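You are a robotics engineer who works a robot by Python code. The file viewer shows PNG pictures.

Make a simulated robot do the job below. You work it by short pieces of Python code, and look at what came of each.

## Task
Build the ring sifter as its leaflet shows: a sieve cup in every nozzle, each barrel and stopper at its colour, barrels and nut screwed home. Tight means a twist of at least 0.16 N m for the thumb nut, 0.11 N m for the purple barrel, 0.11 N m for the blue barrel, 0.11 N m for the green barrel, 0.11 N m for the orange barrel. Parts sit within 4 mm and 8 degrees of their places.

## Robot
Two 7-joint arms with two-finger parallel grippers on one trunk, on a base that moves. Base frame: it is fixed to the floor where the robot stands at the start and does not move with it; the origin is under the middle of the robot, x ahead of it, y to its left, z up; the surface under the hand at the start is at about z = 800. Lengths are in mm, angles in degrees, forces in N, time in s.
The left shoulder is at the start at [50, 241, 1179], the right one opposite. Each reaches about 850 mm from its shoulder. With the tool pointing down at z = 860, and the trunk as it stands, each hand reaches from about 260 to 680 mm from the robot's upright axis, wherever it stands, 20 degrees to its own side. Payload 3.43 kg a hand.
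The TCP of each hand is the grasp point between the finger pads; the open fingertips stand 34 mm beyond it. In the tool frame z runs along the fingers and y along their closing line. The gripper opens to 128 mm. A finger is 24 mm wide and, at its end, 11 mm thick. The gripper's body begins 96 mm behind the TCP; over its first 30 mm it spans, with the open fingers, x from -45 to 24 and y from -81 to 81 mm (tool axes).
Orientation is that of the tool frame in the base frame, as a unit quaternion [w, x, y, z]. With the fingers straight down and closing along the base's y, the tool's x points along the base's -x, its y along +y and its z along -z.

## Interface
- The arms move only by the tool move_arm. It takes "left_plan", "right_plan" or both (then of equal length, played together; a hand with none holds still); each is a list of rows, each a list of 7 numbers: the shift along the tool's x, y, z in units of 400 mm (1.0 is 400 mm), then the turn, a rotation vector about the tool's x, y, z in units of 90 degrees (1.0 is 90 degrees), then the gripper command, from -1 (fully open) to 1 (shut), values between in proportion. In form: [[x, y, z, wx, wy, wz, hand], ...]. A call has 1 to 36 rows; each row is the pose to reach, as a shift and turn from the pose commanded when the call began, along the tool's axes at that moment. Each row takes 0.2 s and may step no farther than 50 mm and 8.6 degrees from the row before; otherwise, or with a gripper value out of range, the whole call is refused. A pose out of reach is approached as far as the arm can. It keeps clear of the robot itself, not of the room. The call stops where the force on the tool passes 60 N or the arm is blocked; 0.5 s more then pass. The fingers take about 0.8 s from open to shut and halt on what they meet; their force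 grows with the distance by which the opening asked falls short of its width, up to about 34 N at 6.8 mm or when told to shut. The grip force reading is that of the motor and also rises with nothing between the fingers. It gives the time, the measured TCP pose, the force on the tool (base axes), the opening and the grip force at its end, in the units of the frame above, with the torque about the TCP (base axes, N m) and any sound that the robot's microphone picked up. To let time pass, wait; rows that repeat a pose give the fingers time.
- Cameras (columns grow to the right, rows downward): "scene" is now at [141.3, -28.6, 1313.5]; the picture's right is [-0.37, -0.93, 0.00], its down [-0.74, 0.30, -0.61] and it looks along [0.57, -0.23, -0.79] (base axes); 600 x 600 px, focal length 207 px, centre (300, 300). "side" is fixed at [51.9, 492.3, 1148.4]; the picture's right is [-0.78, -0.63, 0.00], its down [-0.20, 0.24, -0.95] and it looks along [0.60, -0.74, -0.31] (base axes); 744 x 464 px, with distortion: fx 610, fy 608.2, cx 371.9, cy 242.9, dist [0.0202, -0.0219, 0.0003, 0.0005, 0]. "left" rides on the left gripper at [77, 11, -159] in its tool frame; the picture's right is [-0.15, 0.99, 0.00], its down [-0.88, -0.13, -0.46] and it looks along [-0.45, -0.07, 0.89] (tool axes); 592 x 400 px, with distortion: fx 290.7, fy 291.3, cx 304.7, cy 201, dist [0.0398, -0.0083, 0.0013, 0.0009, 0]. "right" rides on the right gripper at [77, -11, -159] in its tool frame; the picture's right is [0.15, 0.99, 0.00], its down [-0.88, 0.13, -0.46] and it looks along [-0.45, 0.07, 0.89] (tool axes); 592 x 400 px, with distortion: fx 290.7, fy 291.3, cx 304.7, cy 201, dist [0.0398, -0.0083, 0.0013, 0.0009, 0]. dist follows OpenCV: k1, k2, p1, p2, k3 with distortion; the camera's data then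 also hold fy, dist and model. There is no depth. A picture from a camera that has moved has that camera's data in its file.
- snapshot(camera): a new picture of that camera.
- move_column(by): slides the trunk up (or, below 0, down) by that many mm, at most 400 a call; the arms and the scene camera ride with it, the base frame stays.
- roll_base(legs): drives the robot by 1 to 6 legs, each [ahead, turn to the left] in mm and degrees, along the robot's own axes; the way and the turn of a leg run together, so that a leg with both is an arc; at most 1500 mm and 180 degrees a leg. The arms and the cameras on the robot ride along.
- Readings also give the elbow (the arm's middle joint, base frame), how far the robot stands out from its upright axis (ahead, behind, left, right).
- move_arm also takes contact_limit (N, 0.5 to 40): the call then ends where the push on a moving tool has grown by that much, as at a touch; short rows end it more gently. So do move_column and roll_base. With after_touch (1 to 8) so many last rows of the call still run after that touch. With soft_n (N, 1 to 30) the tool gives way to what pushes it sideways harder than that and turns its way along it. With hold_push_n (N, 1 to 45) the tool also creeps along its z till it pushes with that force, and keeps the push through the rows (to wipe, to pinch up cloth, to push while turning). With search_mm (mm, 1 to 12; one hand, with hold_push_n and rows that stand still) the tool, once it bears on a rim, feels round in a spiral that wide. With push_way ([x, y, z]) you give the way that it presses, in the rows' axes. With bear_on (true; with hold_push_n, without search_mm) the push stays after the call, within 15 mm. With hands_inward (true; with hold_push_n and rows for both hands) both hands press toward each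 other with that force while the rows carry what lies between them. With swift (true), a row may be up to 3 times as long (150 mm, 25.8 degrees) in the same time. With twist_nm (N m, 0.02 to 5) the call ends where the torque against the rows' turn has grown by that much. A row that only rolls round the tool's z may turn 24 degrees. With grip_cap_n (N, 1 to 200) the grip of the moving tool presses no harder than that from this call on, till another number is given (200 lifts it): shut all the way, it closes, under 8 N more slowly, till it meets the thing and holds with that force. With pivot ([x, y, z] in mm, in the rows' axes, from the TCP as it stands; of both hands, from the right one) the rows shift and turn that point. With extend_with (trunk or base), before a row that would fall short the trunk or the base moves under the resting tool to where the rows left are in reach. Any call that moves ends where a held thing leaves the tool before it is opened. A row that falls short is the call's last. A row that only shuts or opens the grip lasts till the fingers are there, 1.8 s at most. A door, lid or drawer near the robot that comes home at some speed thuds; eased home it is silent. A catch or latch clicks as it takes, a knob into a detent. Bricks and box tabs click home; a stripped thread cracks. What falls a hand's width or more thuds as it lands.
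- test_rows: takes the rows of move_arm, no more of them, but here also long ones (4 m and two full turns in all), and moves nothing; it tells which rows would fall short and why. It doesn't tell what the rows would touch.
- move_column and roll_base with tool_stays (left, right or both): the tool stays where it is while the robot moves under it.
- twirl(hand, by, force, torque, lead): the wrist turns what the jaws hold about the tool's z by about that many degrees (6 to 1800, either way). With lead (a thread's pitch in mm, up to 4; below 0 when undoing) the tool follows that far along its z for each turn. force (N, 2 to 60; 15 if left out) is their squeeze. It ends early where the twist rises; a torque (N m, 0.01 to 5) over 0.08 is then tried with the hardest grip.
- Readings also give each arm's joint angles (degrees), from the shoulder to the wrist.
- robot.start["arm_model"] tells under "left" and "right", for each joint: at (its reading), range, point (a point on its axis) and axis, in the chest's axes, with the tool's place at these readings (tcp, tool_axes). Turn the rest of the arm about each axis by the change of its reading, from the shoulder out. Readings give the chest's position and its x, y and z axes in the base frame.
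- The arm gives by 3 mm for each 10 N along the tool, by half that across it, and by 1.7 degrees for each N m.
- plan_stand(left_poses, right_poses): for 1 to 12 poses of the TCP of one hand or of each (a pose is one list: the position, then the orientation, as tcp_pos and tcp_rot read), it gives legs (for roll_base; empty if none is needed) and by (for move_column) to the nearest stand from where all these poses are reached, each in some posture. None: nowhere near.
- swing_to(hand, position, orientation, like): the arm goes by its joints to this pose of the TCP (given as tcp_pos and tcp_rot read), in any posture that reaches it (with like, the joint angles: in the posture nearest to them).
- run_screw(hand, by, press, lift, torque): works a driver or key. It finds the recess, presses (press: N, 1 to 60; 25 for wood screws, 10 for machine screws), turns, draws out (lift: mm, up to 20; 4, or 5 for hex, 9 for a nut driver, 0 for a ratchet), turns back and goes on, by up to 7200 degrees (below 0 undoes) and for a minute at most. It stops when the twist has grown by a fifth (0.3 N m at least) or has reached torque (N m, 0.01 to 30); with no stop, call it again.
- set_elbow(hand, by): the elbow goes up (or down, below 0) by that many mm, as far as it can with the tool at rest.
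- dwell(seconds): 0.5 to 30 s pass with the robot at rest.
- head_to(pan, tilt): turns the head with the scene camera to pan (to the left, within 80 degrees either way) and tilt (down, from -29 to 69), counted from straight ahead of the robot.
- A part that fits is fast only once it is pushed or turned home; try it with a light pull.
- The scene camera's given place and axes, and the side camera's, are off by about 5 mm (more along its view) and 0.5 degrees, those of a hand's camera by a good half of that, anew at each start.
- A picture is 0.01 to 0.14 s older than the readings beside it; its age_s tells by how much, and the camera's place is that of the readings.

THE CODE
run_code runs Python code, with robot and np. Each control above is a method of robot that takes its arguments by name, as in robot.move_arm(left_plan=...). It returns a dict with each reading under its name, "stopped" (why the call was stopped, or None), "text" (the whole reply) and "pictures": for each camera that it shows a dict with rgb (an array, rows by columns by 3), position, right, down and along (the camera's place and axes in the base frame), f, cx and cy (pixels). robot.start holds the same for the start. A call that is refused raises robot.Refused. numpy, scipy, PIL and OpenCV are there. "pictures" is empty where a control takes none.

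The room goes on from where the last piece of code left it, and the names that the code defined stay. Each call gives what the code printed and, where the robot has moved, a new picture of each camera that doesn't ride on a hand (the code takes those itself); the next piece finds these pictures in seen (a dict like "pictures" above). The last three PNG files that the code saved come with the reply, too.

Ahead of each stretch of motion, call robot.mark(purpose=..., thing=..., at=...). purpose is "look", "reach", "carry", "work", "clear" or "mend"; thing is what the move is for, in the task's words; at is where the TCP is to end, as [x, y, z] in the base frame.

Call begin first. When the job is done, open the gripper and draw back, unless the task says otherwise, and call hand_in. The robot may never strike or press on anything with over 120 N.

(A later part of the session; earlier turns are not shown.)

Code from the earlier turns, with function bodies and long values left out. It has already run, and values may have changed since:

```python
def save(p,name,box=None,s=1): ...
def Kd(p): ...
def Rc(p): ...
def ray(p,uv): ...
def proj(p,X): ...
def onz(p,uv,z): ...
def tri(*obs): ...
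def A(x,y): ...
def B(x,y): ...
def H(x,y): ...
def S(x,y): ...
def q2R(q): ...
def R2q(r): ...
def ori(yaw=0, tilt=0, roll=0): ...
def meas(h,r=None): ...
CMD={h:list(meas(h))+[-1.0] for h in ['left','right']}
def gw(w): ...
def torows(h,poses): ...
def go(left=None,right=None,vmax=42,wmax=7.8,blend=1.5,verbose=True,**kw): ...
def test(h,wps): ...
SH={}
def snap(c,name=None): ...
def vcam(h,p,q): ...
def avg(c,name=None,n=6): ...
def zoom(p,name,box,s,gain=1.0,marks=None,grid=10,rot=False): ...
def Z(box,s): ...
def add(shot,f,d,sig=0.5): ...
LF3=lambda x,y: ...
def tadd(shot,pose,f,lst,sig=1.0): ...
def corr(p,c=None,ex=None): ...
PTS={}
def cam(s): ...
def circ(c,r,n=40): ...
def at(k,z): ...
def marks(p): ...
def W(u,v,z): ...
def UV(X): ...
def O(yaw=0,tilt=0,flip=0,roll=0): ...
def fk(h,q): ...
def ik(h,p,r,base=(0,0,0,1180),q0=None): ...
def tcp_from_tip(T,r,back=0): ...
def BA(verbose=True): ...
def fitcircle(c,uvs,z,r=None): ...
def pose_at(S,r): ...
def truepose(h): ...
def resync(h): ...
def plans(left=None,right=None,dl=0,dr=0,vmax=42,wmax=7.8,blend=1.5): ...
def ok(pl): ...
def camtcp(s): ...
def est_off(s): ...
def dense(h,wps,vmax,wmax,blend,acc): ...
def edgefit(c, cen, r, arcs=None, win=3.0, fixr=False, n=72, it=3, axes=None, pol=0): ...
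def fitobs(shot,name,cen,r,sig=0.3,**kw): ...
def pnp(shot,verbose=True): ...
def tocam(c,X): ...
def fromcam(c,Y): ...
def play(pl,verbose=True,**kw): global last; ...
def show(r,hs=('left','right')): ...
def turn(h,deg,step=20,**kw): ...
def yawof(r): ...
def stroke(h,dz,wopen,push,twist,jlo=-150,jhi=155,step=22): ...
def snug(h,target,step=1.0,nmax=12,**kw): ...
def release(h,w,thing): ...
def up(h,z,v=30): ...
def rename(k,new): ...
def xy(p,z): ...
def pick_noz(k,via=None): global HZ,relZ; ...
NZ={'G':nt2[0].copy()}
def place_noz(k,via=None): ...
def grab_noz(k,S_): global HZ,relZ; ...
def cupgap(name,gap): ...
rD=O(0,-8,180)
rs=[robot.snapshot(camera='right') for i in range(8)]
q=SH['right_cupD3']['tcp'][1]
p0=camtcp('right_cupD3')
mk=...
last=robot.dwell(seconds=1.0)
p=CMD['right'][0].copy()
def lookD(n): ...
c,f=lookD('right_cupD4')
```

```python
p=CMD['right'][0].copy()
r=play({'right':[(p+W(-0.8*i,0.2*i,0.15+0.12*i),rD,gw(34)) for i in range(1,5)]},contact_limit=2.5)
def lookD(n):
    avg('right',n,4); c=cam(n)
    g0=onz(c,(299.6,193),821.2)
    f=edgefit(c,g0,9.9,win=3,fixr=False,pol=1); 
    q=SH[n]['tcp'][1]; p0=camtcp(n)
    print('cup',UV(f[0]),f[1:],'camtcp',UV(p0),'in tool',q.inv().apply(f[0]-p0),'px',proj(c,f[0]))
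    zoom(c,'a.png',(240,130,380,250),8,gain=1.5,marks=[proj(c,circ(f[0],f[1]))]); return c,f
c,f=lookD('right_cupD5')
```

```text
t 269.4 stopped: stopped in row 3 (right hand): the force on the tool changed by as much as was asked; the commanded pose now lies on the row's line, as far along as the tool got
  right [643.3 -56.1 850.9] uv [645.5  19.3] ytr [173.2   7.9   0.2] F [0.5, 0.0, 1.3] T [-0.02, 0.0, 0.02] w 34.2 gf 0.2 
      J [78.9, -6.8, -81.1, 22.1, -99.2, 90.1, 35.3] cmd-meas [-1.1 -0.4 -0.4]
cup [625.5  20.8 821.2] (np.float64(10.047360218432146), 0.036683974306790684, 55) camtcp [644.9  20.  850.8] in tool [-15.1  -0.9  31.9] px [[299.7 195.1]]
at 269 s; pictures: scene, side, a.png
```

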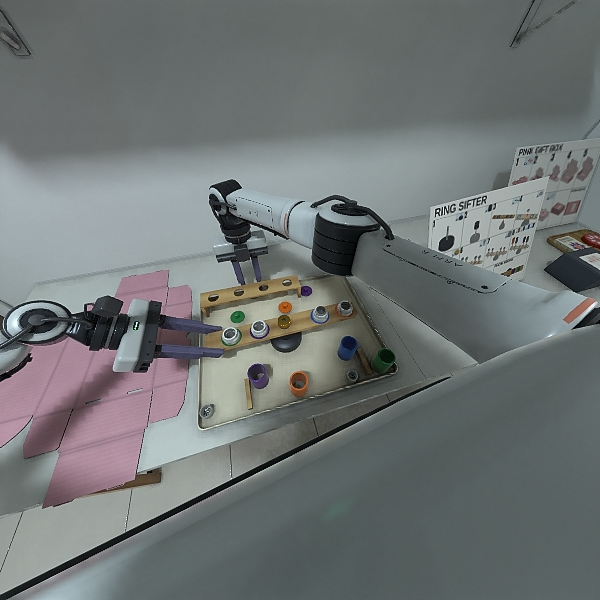

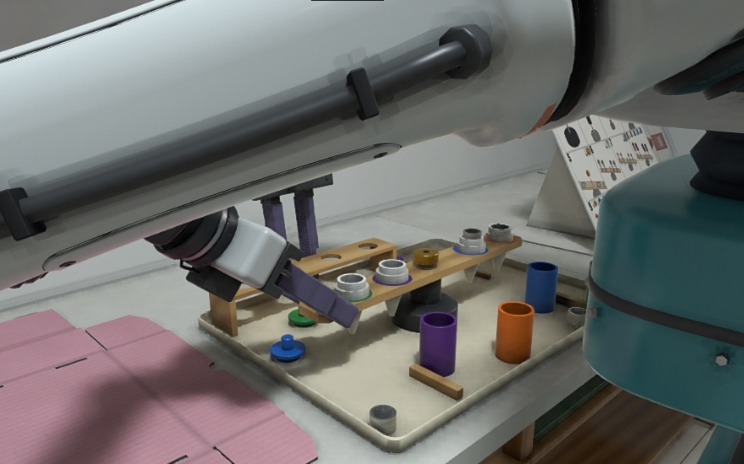

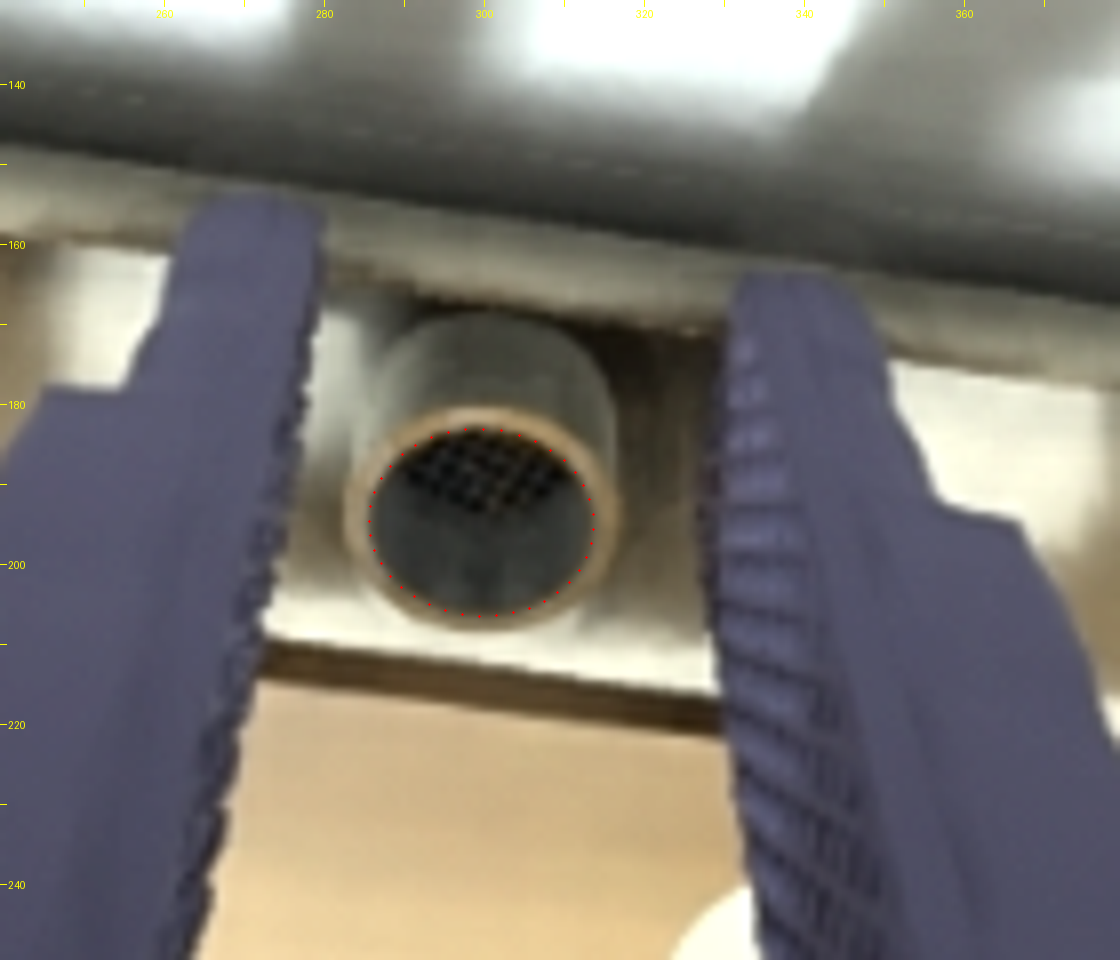

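```python
robot.mark(purpose='reach',thing='sieve cup',at=list(meas('right')[0]))
r=play({'right':[(CMD['right'][0],CMD['right'][1],gw(21))]},grip_cap_n=8)
c,f=lookD('right_cupD6')
```

```text
t 270.7 stopped: None
  right [643.5 -55.3 851.1] uv [645.6  20.2] ytr [173.3   7.8   0.1] F [1.0, 0.6, 2.1] T [0.04, -0.02, -0.04] w 23.2 gf 0.9 
      J [78.8, -6.7, -81.1, 22.4, -99.2, 90.0, 35.4] cmd-meas [-1.3 -1.2 -0.6]
cup [625.4  20.5 821.2] (np.float64(10.019697783289065), 0.031687061614345584, 55) camtcp [644.8  20.2 850.3] in tool [-15.2  -0.4  31.4] px [[300.5 195.6]]
at 271 s; pictures: scene, side, a.png
```

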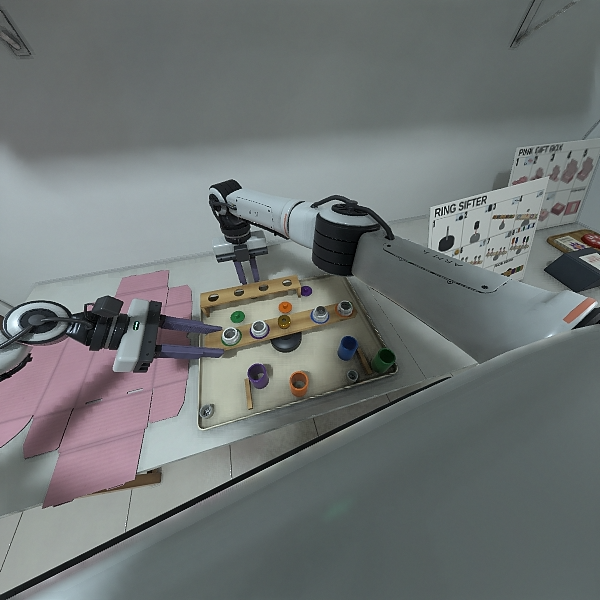

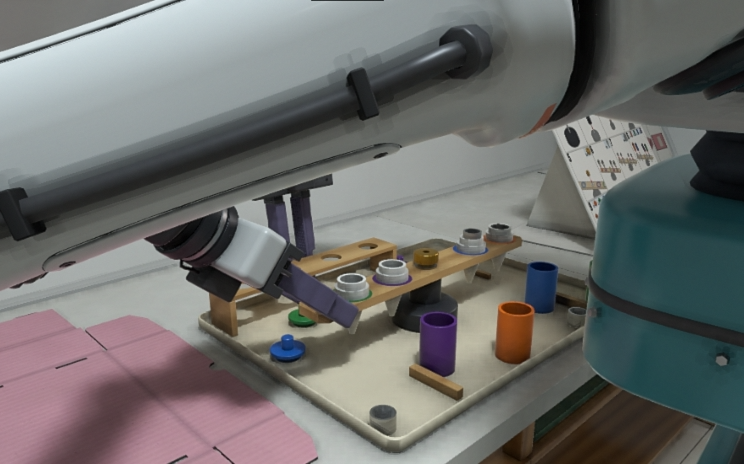

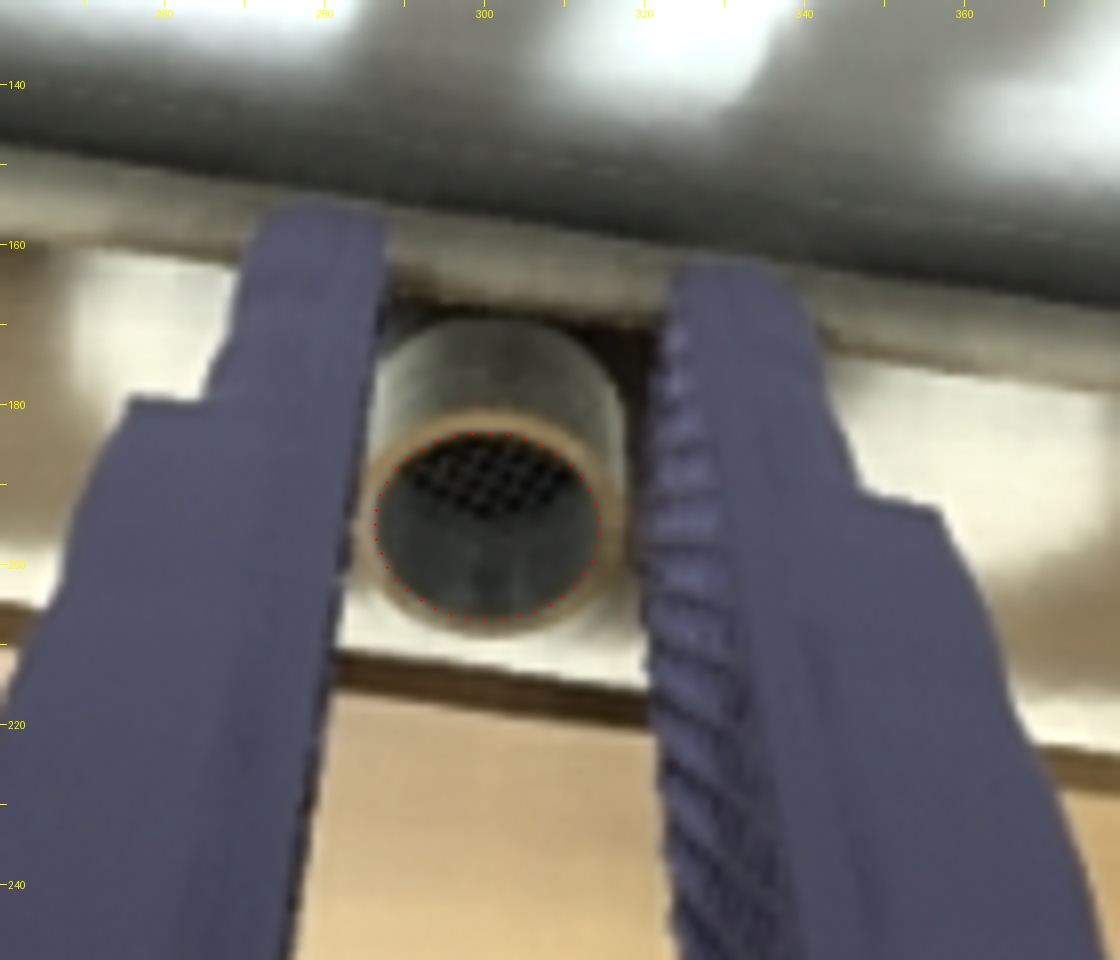

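```python
last=robot.dwell(seconds=0.5); show(last,('right',)); c,f=lookD('right_cupD7')
```

```text
t 271.2 stopped: None
  right [643.6 -55.6 851.1] uv [645.7  19.9] ytr [173.3   8.    0.4] F [0.0, -0.2, 3.1] T [0.0, 0.02, -0.01] w 25.9 gf 0.0 
      J [79.0, -7.4, -81.1, 21.0, -99.2, 90.1, 34.8] cmd-meas [-1.4 -0.9 -0.6]
cup [626.6  20.2 821.2] (np.float64(10.01189074062902), 0.037726219656738946, 53) camtcp [645.8  19.8 850.5] in tool [-14.9  -0.6  31.7] px [[300.  195.6]]
at 271 s; pictures: scene, side, a.png
```

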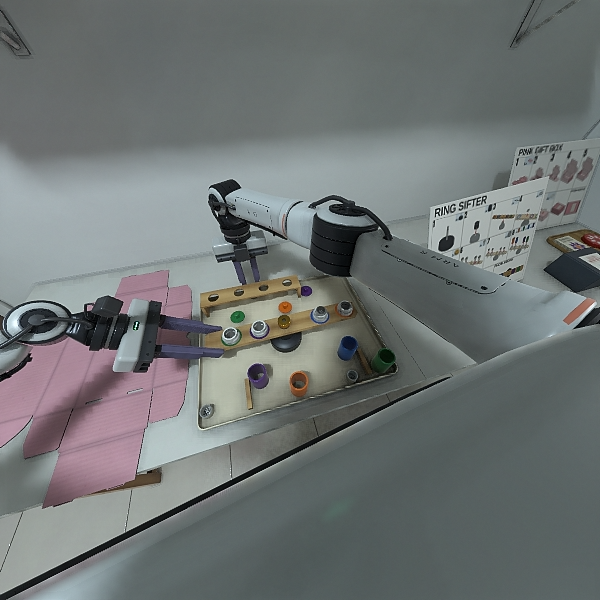

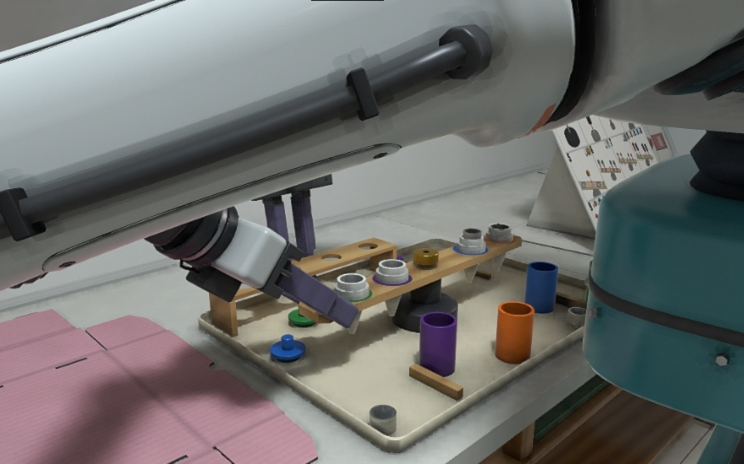

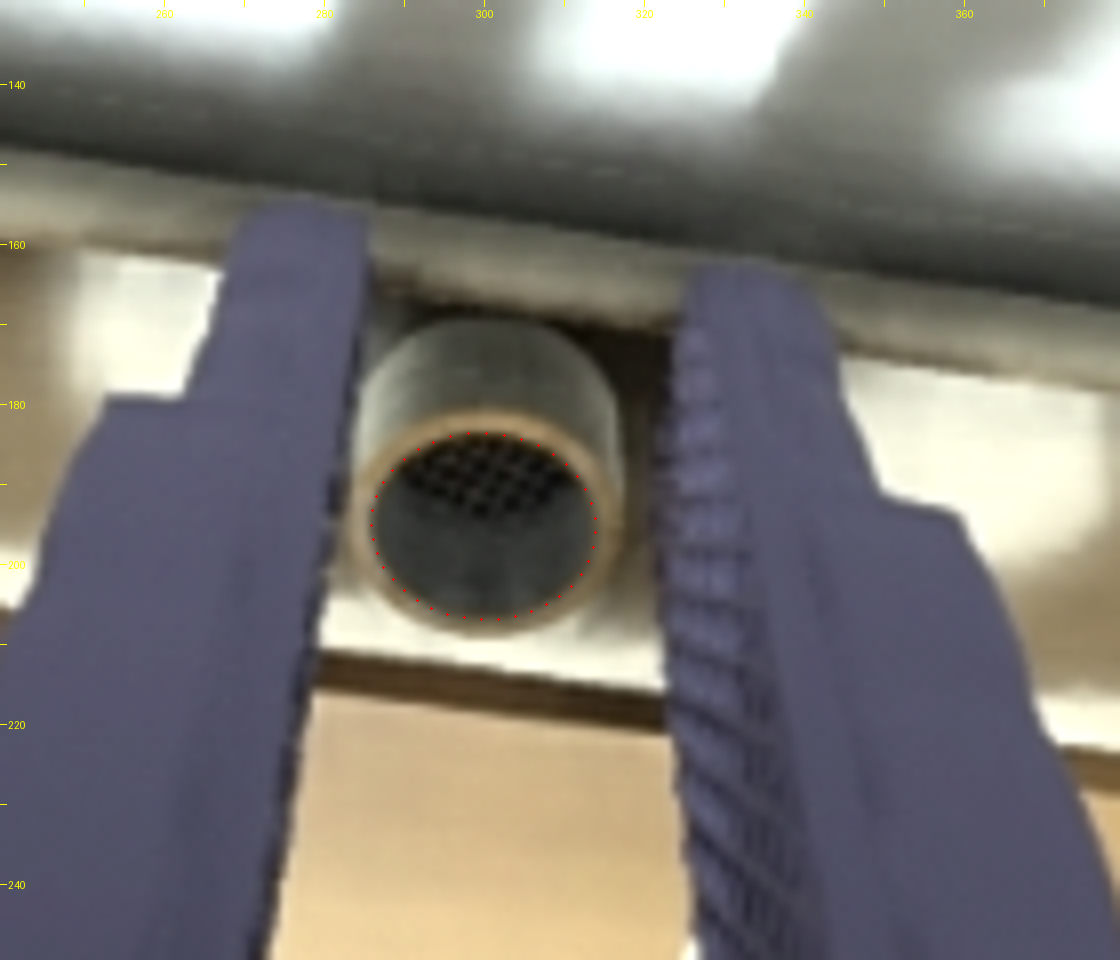

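```python
r=play({'right':[(CMD['right'][0],CMD['right'][1],gw(18))]},grip_cap_n=5)
c,f=lookD('right_cupD8')
```

```text
t 272.6 stopped: None
  right [643.5 -55.8 851.1] uv [645.6  19.7] ytr [173.2   7.7   0.1] F [0.6, 0.4, 3.0] T [0.0, 0.0, 0.01] w 23.1 gf 3.6 
      J [78.9, -7.0, -81.1, 21.6, -99.2, 90.0, 35.0] cmd-meas [-1.3 -0.7 -0.6]
cup [625.8  20.3 821.2] (np.float64(10.036509749338991), 0.05722281673335075, 54) camtcp [646.8  20.9 850.6] in tool [-16.9   0.6  31.9] px [[300.5 195.8]]
at 273 s; pictures: scene, side, a.png
```

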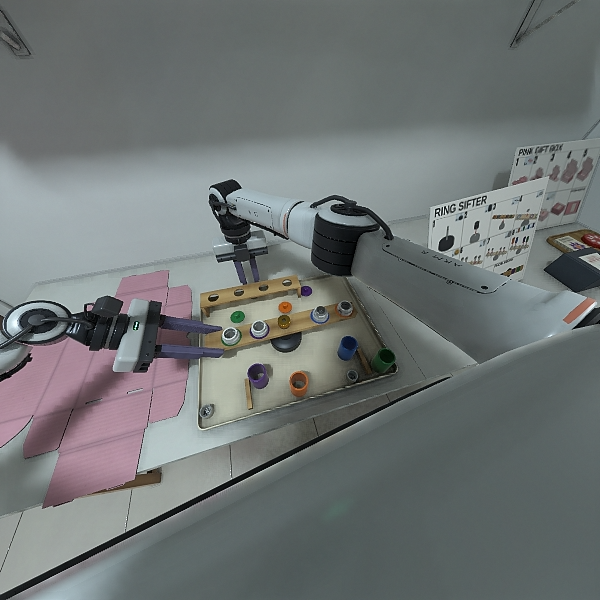

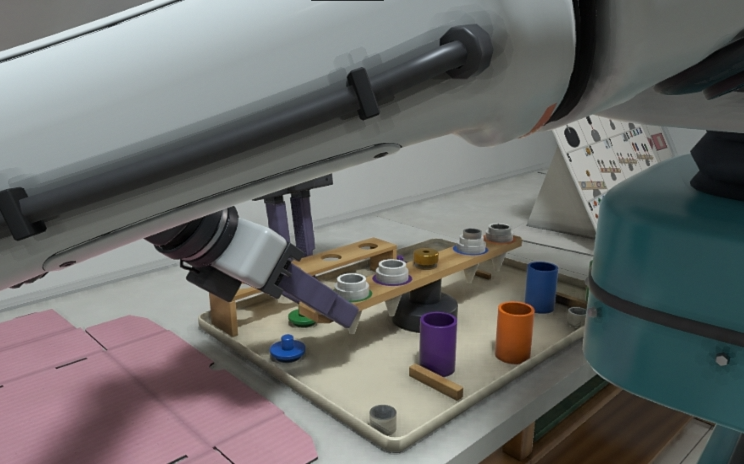

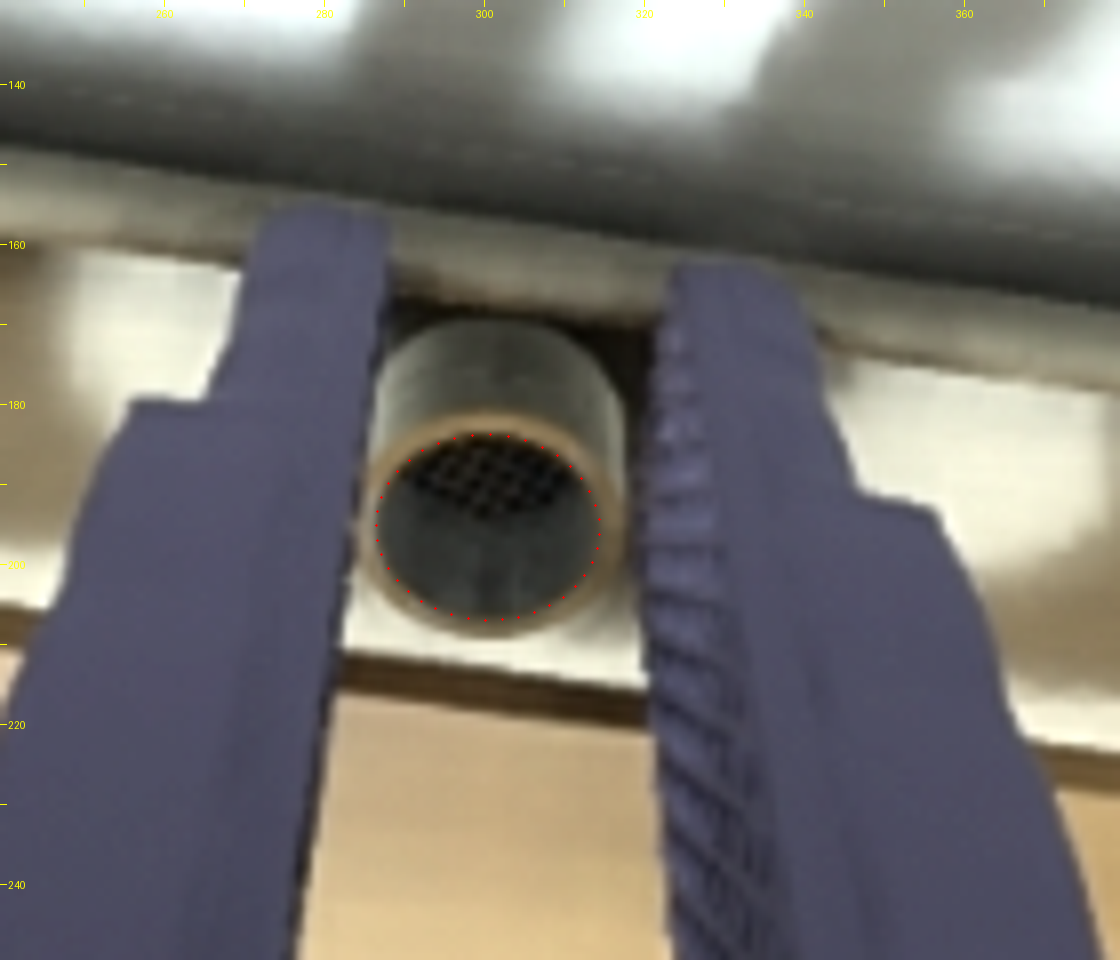

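```python
HD=np.array([-15.1,-0.3,31.8])   # cup top centre in the tool frame
p=CMD['right'][0].copy(); C0=p+rD.apply(HD); print(UV(C0))
def cpose(C,r): return C-r.apply(HD)
r1=O(0,-6.5,180)
robot.mark(purpose='carry',thing='sieve cup',at=list(xy(NZ['P'],925)))
r=go(right=[(cpose(C0+W(3.5,0,17),r1),r1,None,5)])
def inhand(n):
    avg('right',n,4); c=cam(n); q=SH[n]['tcp'][1]; p0=camtcp(n)
    z=(p0+q.apply(HD))[2]
    f=edgefit(c,onz(c,(300.5,195.8),z),10.0,win=3,fixr=False,pol=1)
    print('px',proj(c,f[0]),f[1:],'uv',UV(f[0]))
    zoom(c,'a.png',(240,130,380,250),8,gain=1.5,marks=[proj(c,circ(f[0],f[1]))]); return c,f
c,f=inhand('right_cupD9')
```

```text
[625.   19.2 821.1]
t 274.2 stopped: None
  right [644.9 -55.4 867.8] uv [647.   20.2] ytr [173.3   6.6   0.2] F [-0.5, 1.1, 0.0] T [0.01, 0.02, 0.02] w 22.9 gf 4.0 
      J [80.1, -3.9, -81.0, 28.3, -99.2, 91.1, 38.5] cmd-meas [-0.  -1.4  0.2]
px [[303.7 195.1]] (np.float64(9.821598219061052), 0.1525050026874301, 53) uv [629.6  17.  838.2]
at 274 s; pictures: scene, side, a.png
```

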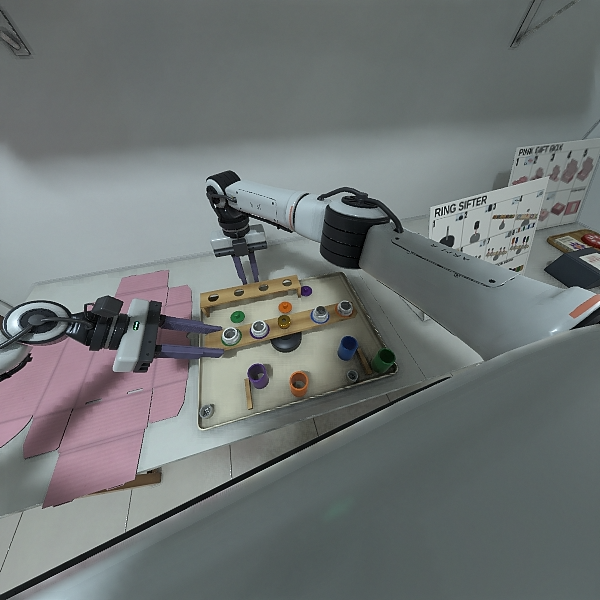

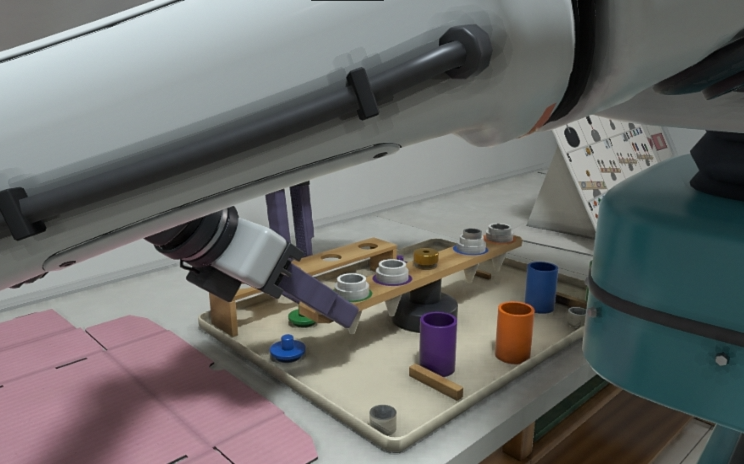

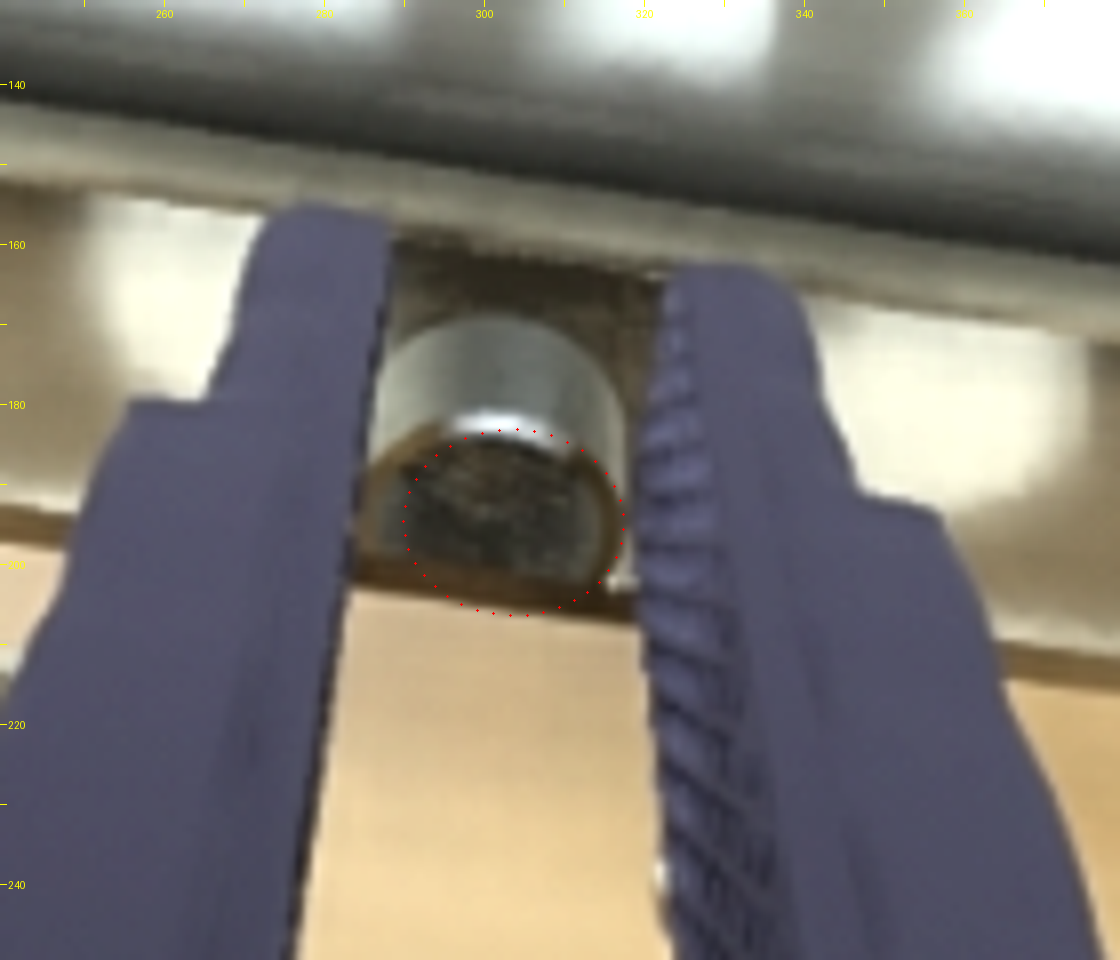

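```python
r0=O(0,0,180); r8=O(0,-7.8,180)
v0=UV(C0)[1]
Wp=[(cpose(W(651,v0,839),r0),r0,None,9),(cpose(W(651,v0,890),r0),r0,None,18),(cpose(W(600,v0,918),r0),r0,None,30),(cpose(xy(NZ['P'],925)+W(15,0,0),r8),r8,None,30),(cpose(xy(NZ['P'],892+17+3.5),r8),r8,None,12)]
pl=plans(right=Wp,blend=1.0)
print(len(pl['right']),ok(pl))
for p_,r_,g_ in pl['right'][:9]: print(UV(p_+r_.apply(HD)))
```

```text
14 True
[633.4  19.2 838.3]
[643.8  19.2 838.7]
[650.7  19.2 844.4]
[651.   19.2 861.6]
[651.   19.2 878.9]
[641.2  19.2 895.2]
[616.2  19.2 909.1]
[589.3  18.9 918.4]
[558.9  18.2 920.2]
at 274 s; pictures: scene, side
```

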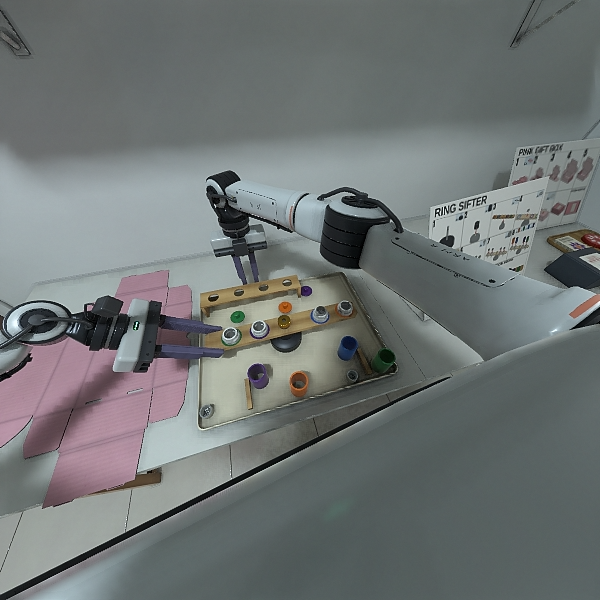

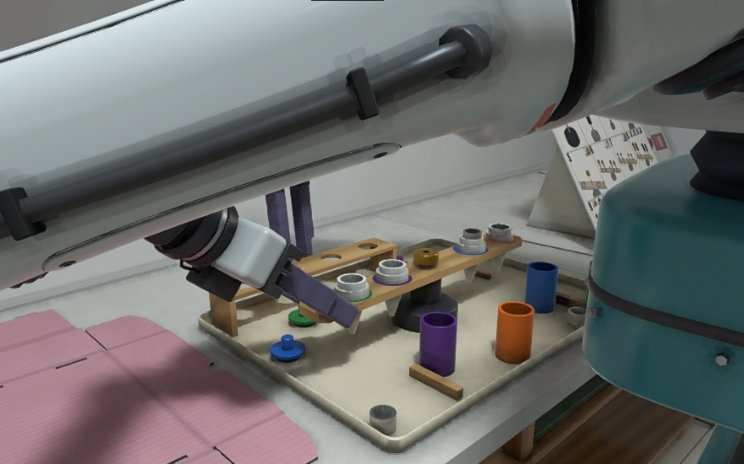

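```python
Wp=[(cpose(W(653,v0,839),r0),r0,None,7),(cpose(W(654,v0,850),r0),r0,None,6),(cpose(W(653,v0,890),r0),r0,None,18),(cpose(W(600,v0,918),r0),r0,None,30),(cpose(xy(NZ['P'],925)+W(15,0,0),r8),r8,None,30),(cpose(xy(NZ['P'],892+17+3.5),r8),r8,None,10)]
pl=plans(right=Wp,blend=1.0)
if ok(pl):
    r=play(pl)
    avg('right','right_D10',4); c=cam('right_D10')
    zoom(c,'a.png',(240,120,380,250),8,gain=1.2)
    avg('side','side_D10',4); zoom(SH['side_D10'],'b.png',(350,200,450,300),10,gain=1.1)
```

```text
t 278.1 stopped: None
  right [478.2 -38.5 939. ] uv [479.4  17.6] ytr [173.2   7.6   0.5] F [-0.4, -0.2, 1.0] T [-0.03, 0.02, -0.03] w 22.9 gf 4.6 
      J [82.9, 18.5, -81.3, 92.2, -89.0, 98.4, 80.6] cmd-meas [-0.5 -1.6  3. ]
at 278 s; pictures: scene, side, a.png, b.png
```

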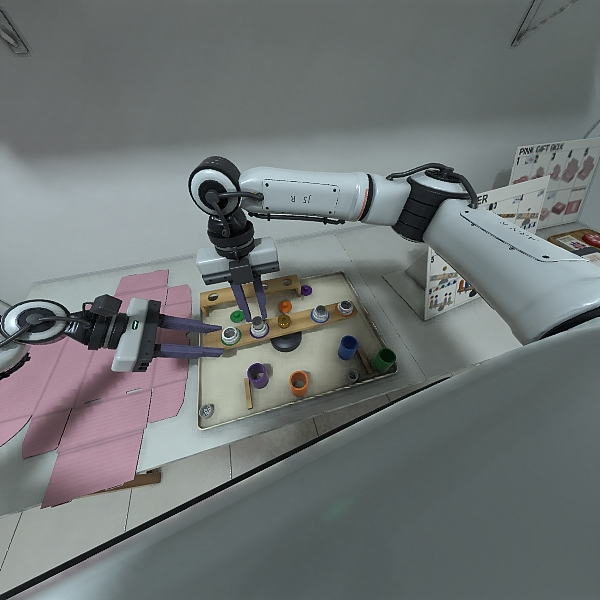

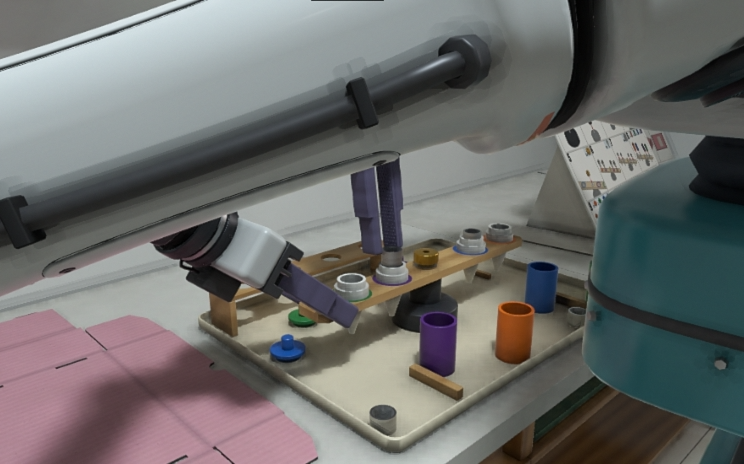

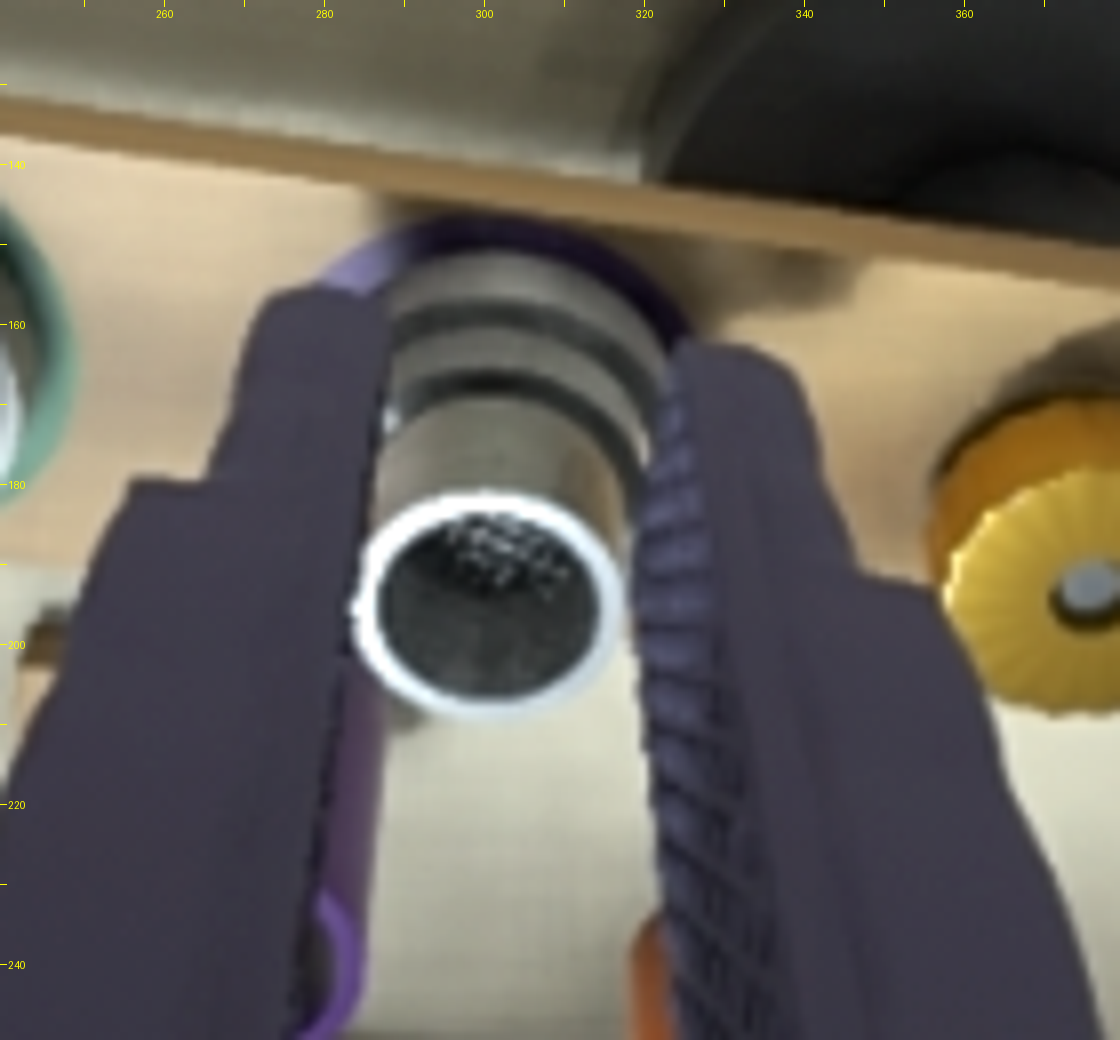

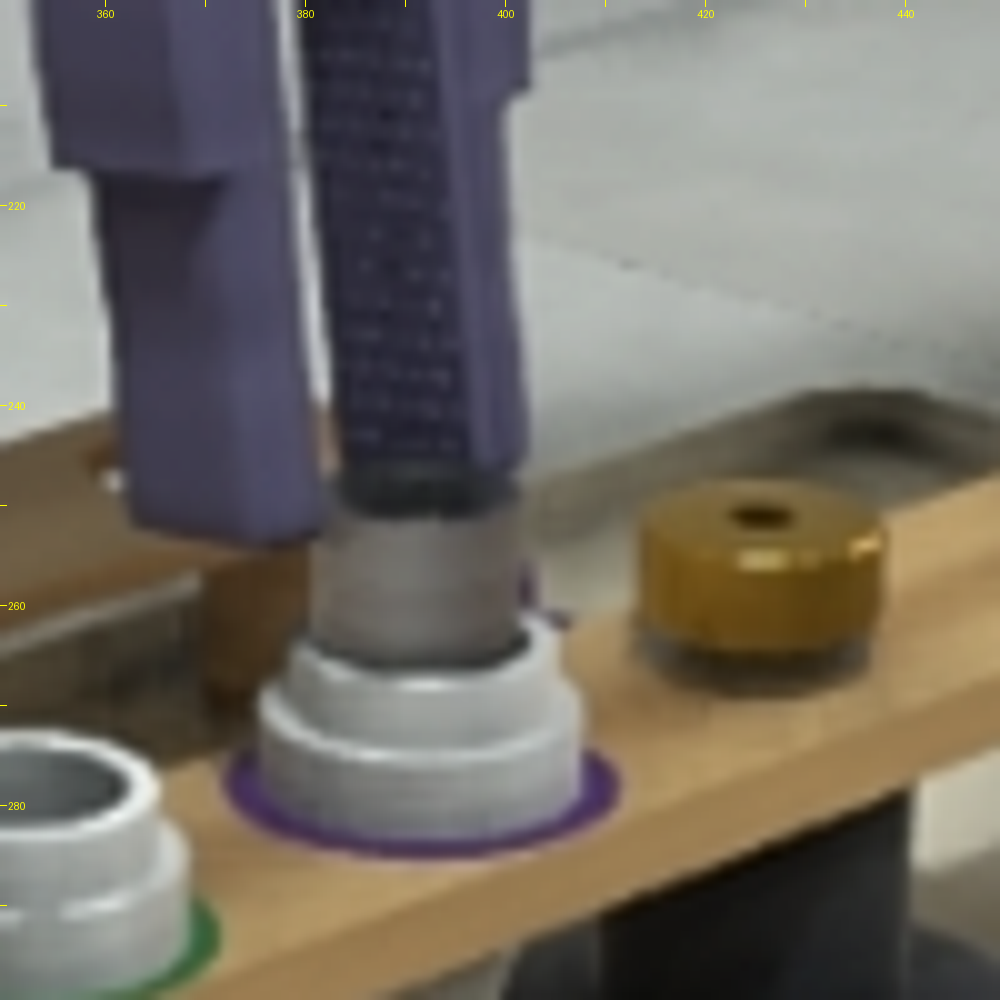

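```python
c=cam('right_D10')
c8=cam('right_cupD8'); f8=edgefit(c8,onz(c8,(300.5,195.8),821.2),10.0,win=3,pol=1); HCD=tocam(c8,f8[0]); print(HCD)
def gapD(name,gaps=(0.5,2)):
    c=cam(name); ch=fromcam(c,HCD)
    ft=edgefit(c,ch,10.0,win=2,pol=1); print('top',ft[1:],UV(ft[0]-ch),UV(ch))
    ch=ft[0]
    for gap in gaps:
        cb=edgefit(c,ch-[0,0,17],12.15,win=1.5,arcs=[(225,330)],fixr=True,pol=-1)
        nk=edgefit(c,ch-[0,0,17+gap],15.9,win=2,arcs=[(225,335)],fixr=True,pol=1)
        cl=edgefit(c,ch-[0,0,17+gap+8],19.0,win=2,arcs=[(235,330)],fixr=True,pol=1)
        rg=edgefit(c,ch-[0,0,33.7+gap],23.4,win=2.5,arcs=[(220,330)],fixr=True,pol=1)
        print(gap,'cupbot',UV(cb[0]-ch),round(cb[2],2),'neck',UV(nk[0]-ch),round(nk[2],2),'collar',UV(cl[0]-ch),round(cl[2],2),'ring',UV(rg[0]-ch),round(rg[2],2))
    zoom(c,'a.png',(260,135,345,220),12,gain=1.3,marks=[proj(c,circ(x[0],x[1])) for x in (ft,cb,nk,cl,rg)])
    return ch
ch=gapD('right_D10')
```

```text
[ -3.   -3.8 208.7]
top (np.float64(10.015080609021782), 0.05826253254708325, 72) [-0. -0.  0.] [460.9  15.7 910.3]
0.5 cupbot [  0.3  -0.  -17. ] 0.07 neck [ -1.    0.4 -17.5] 0.02 collar [ -0.9   0.4 -25.5] 0.08 ring [ -0.7   0.9 -34.2] 0.12
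2 cupbot [  0.3  -0.  -17. ] 0.07 neck [ -1.8   0.3 -19. ] 0.02 collar [ -1.7   0.3 -27. ] 0.06 ring [ -1.    0.5 -35.7] 0.2
at 278 s; pictures: a.png
```

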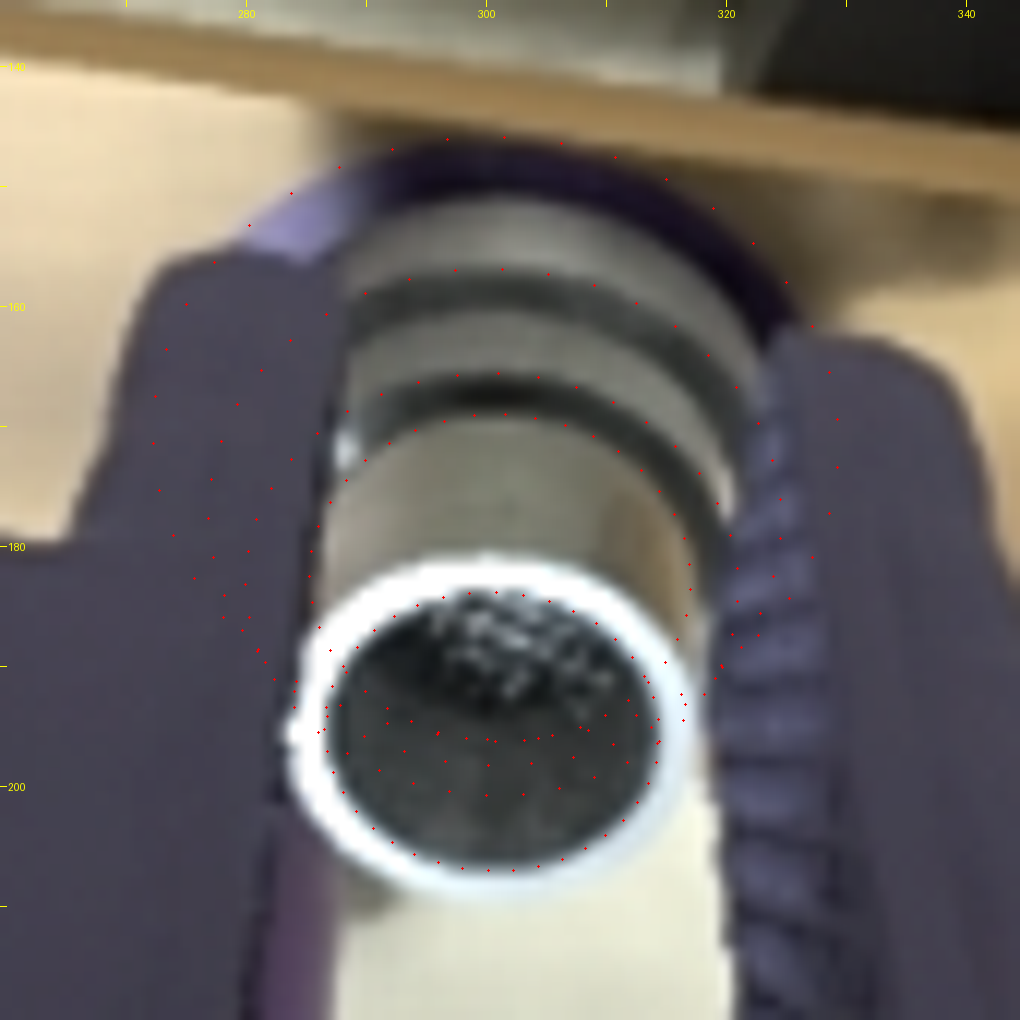

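```python
p=CMD['right'][0].copy()
r=play({'right':[(p+W(-1.8,0.2,0),r8,CMD['right'][2])]})
avg('right','right_D11',4); ch=gapD('right_D11')
avg('side','side_D11',4); zoom(SH['side_D11'],'b.png',(365,235,420,290),16,gain=1.1)
```

```text
t 278.6 stopped: None
  right [476.1 -39.4 942.2] uv [477.4  16.4] ytr [173.2   7.6   0.5] F [0.2, -0.3, -0.7] T [0.0, -0.01, 0.01] w 22.9 gf 4.1 
      J [82.9, 18.5, -81.3, 92.7, -89.0, 98.4, 81.0] cmd-meas [-0.1 -0.3 -0.2]
top (np.float64(10.013347689685986), 0.06255432708433478, 72) [-0. -0.  0.] [457.9  15.7 909.9]
0.5 cupbot [  0.    0.1 -17. ] 0.08 neck [  1.4  -0.2 -17.5] 0.05 collar [  1.4  -0.2 -25.5] 0.06 ring [  1.8   0.4 -34.2] 0.11
2 cupbot [  0.    0.1 -17. ] 0.08 neck [  0.6  -0.3 -19. ] 0.06 collar [  0.6  -0.3 -27. ] 0.06 ring [  1.1   0.3 -35.7] 0.1
at 279 s; pictures: scene, side, a.png, b.png
```

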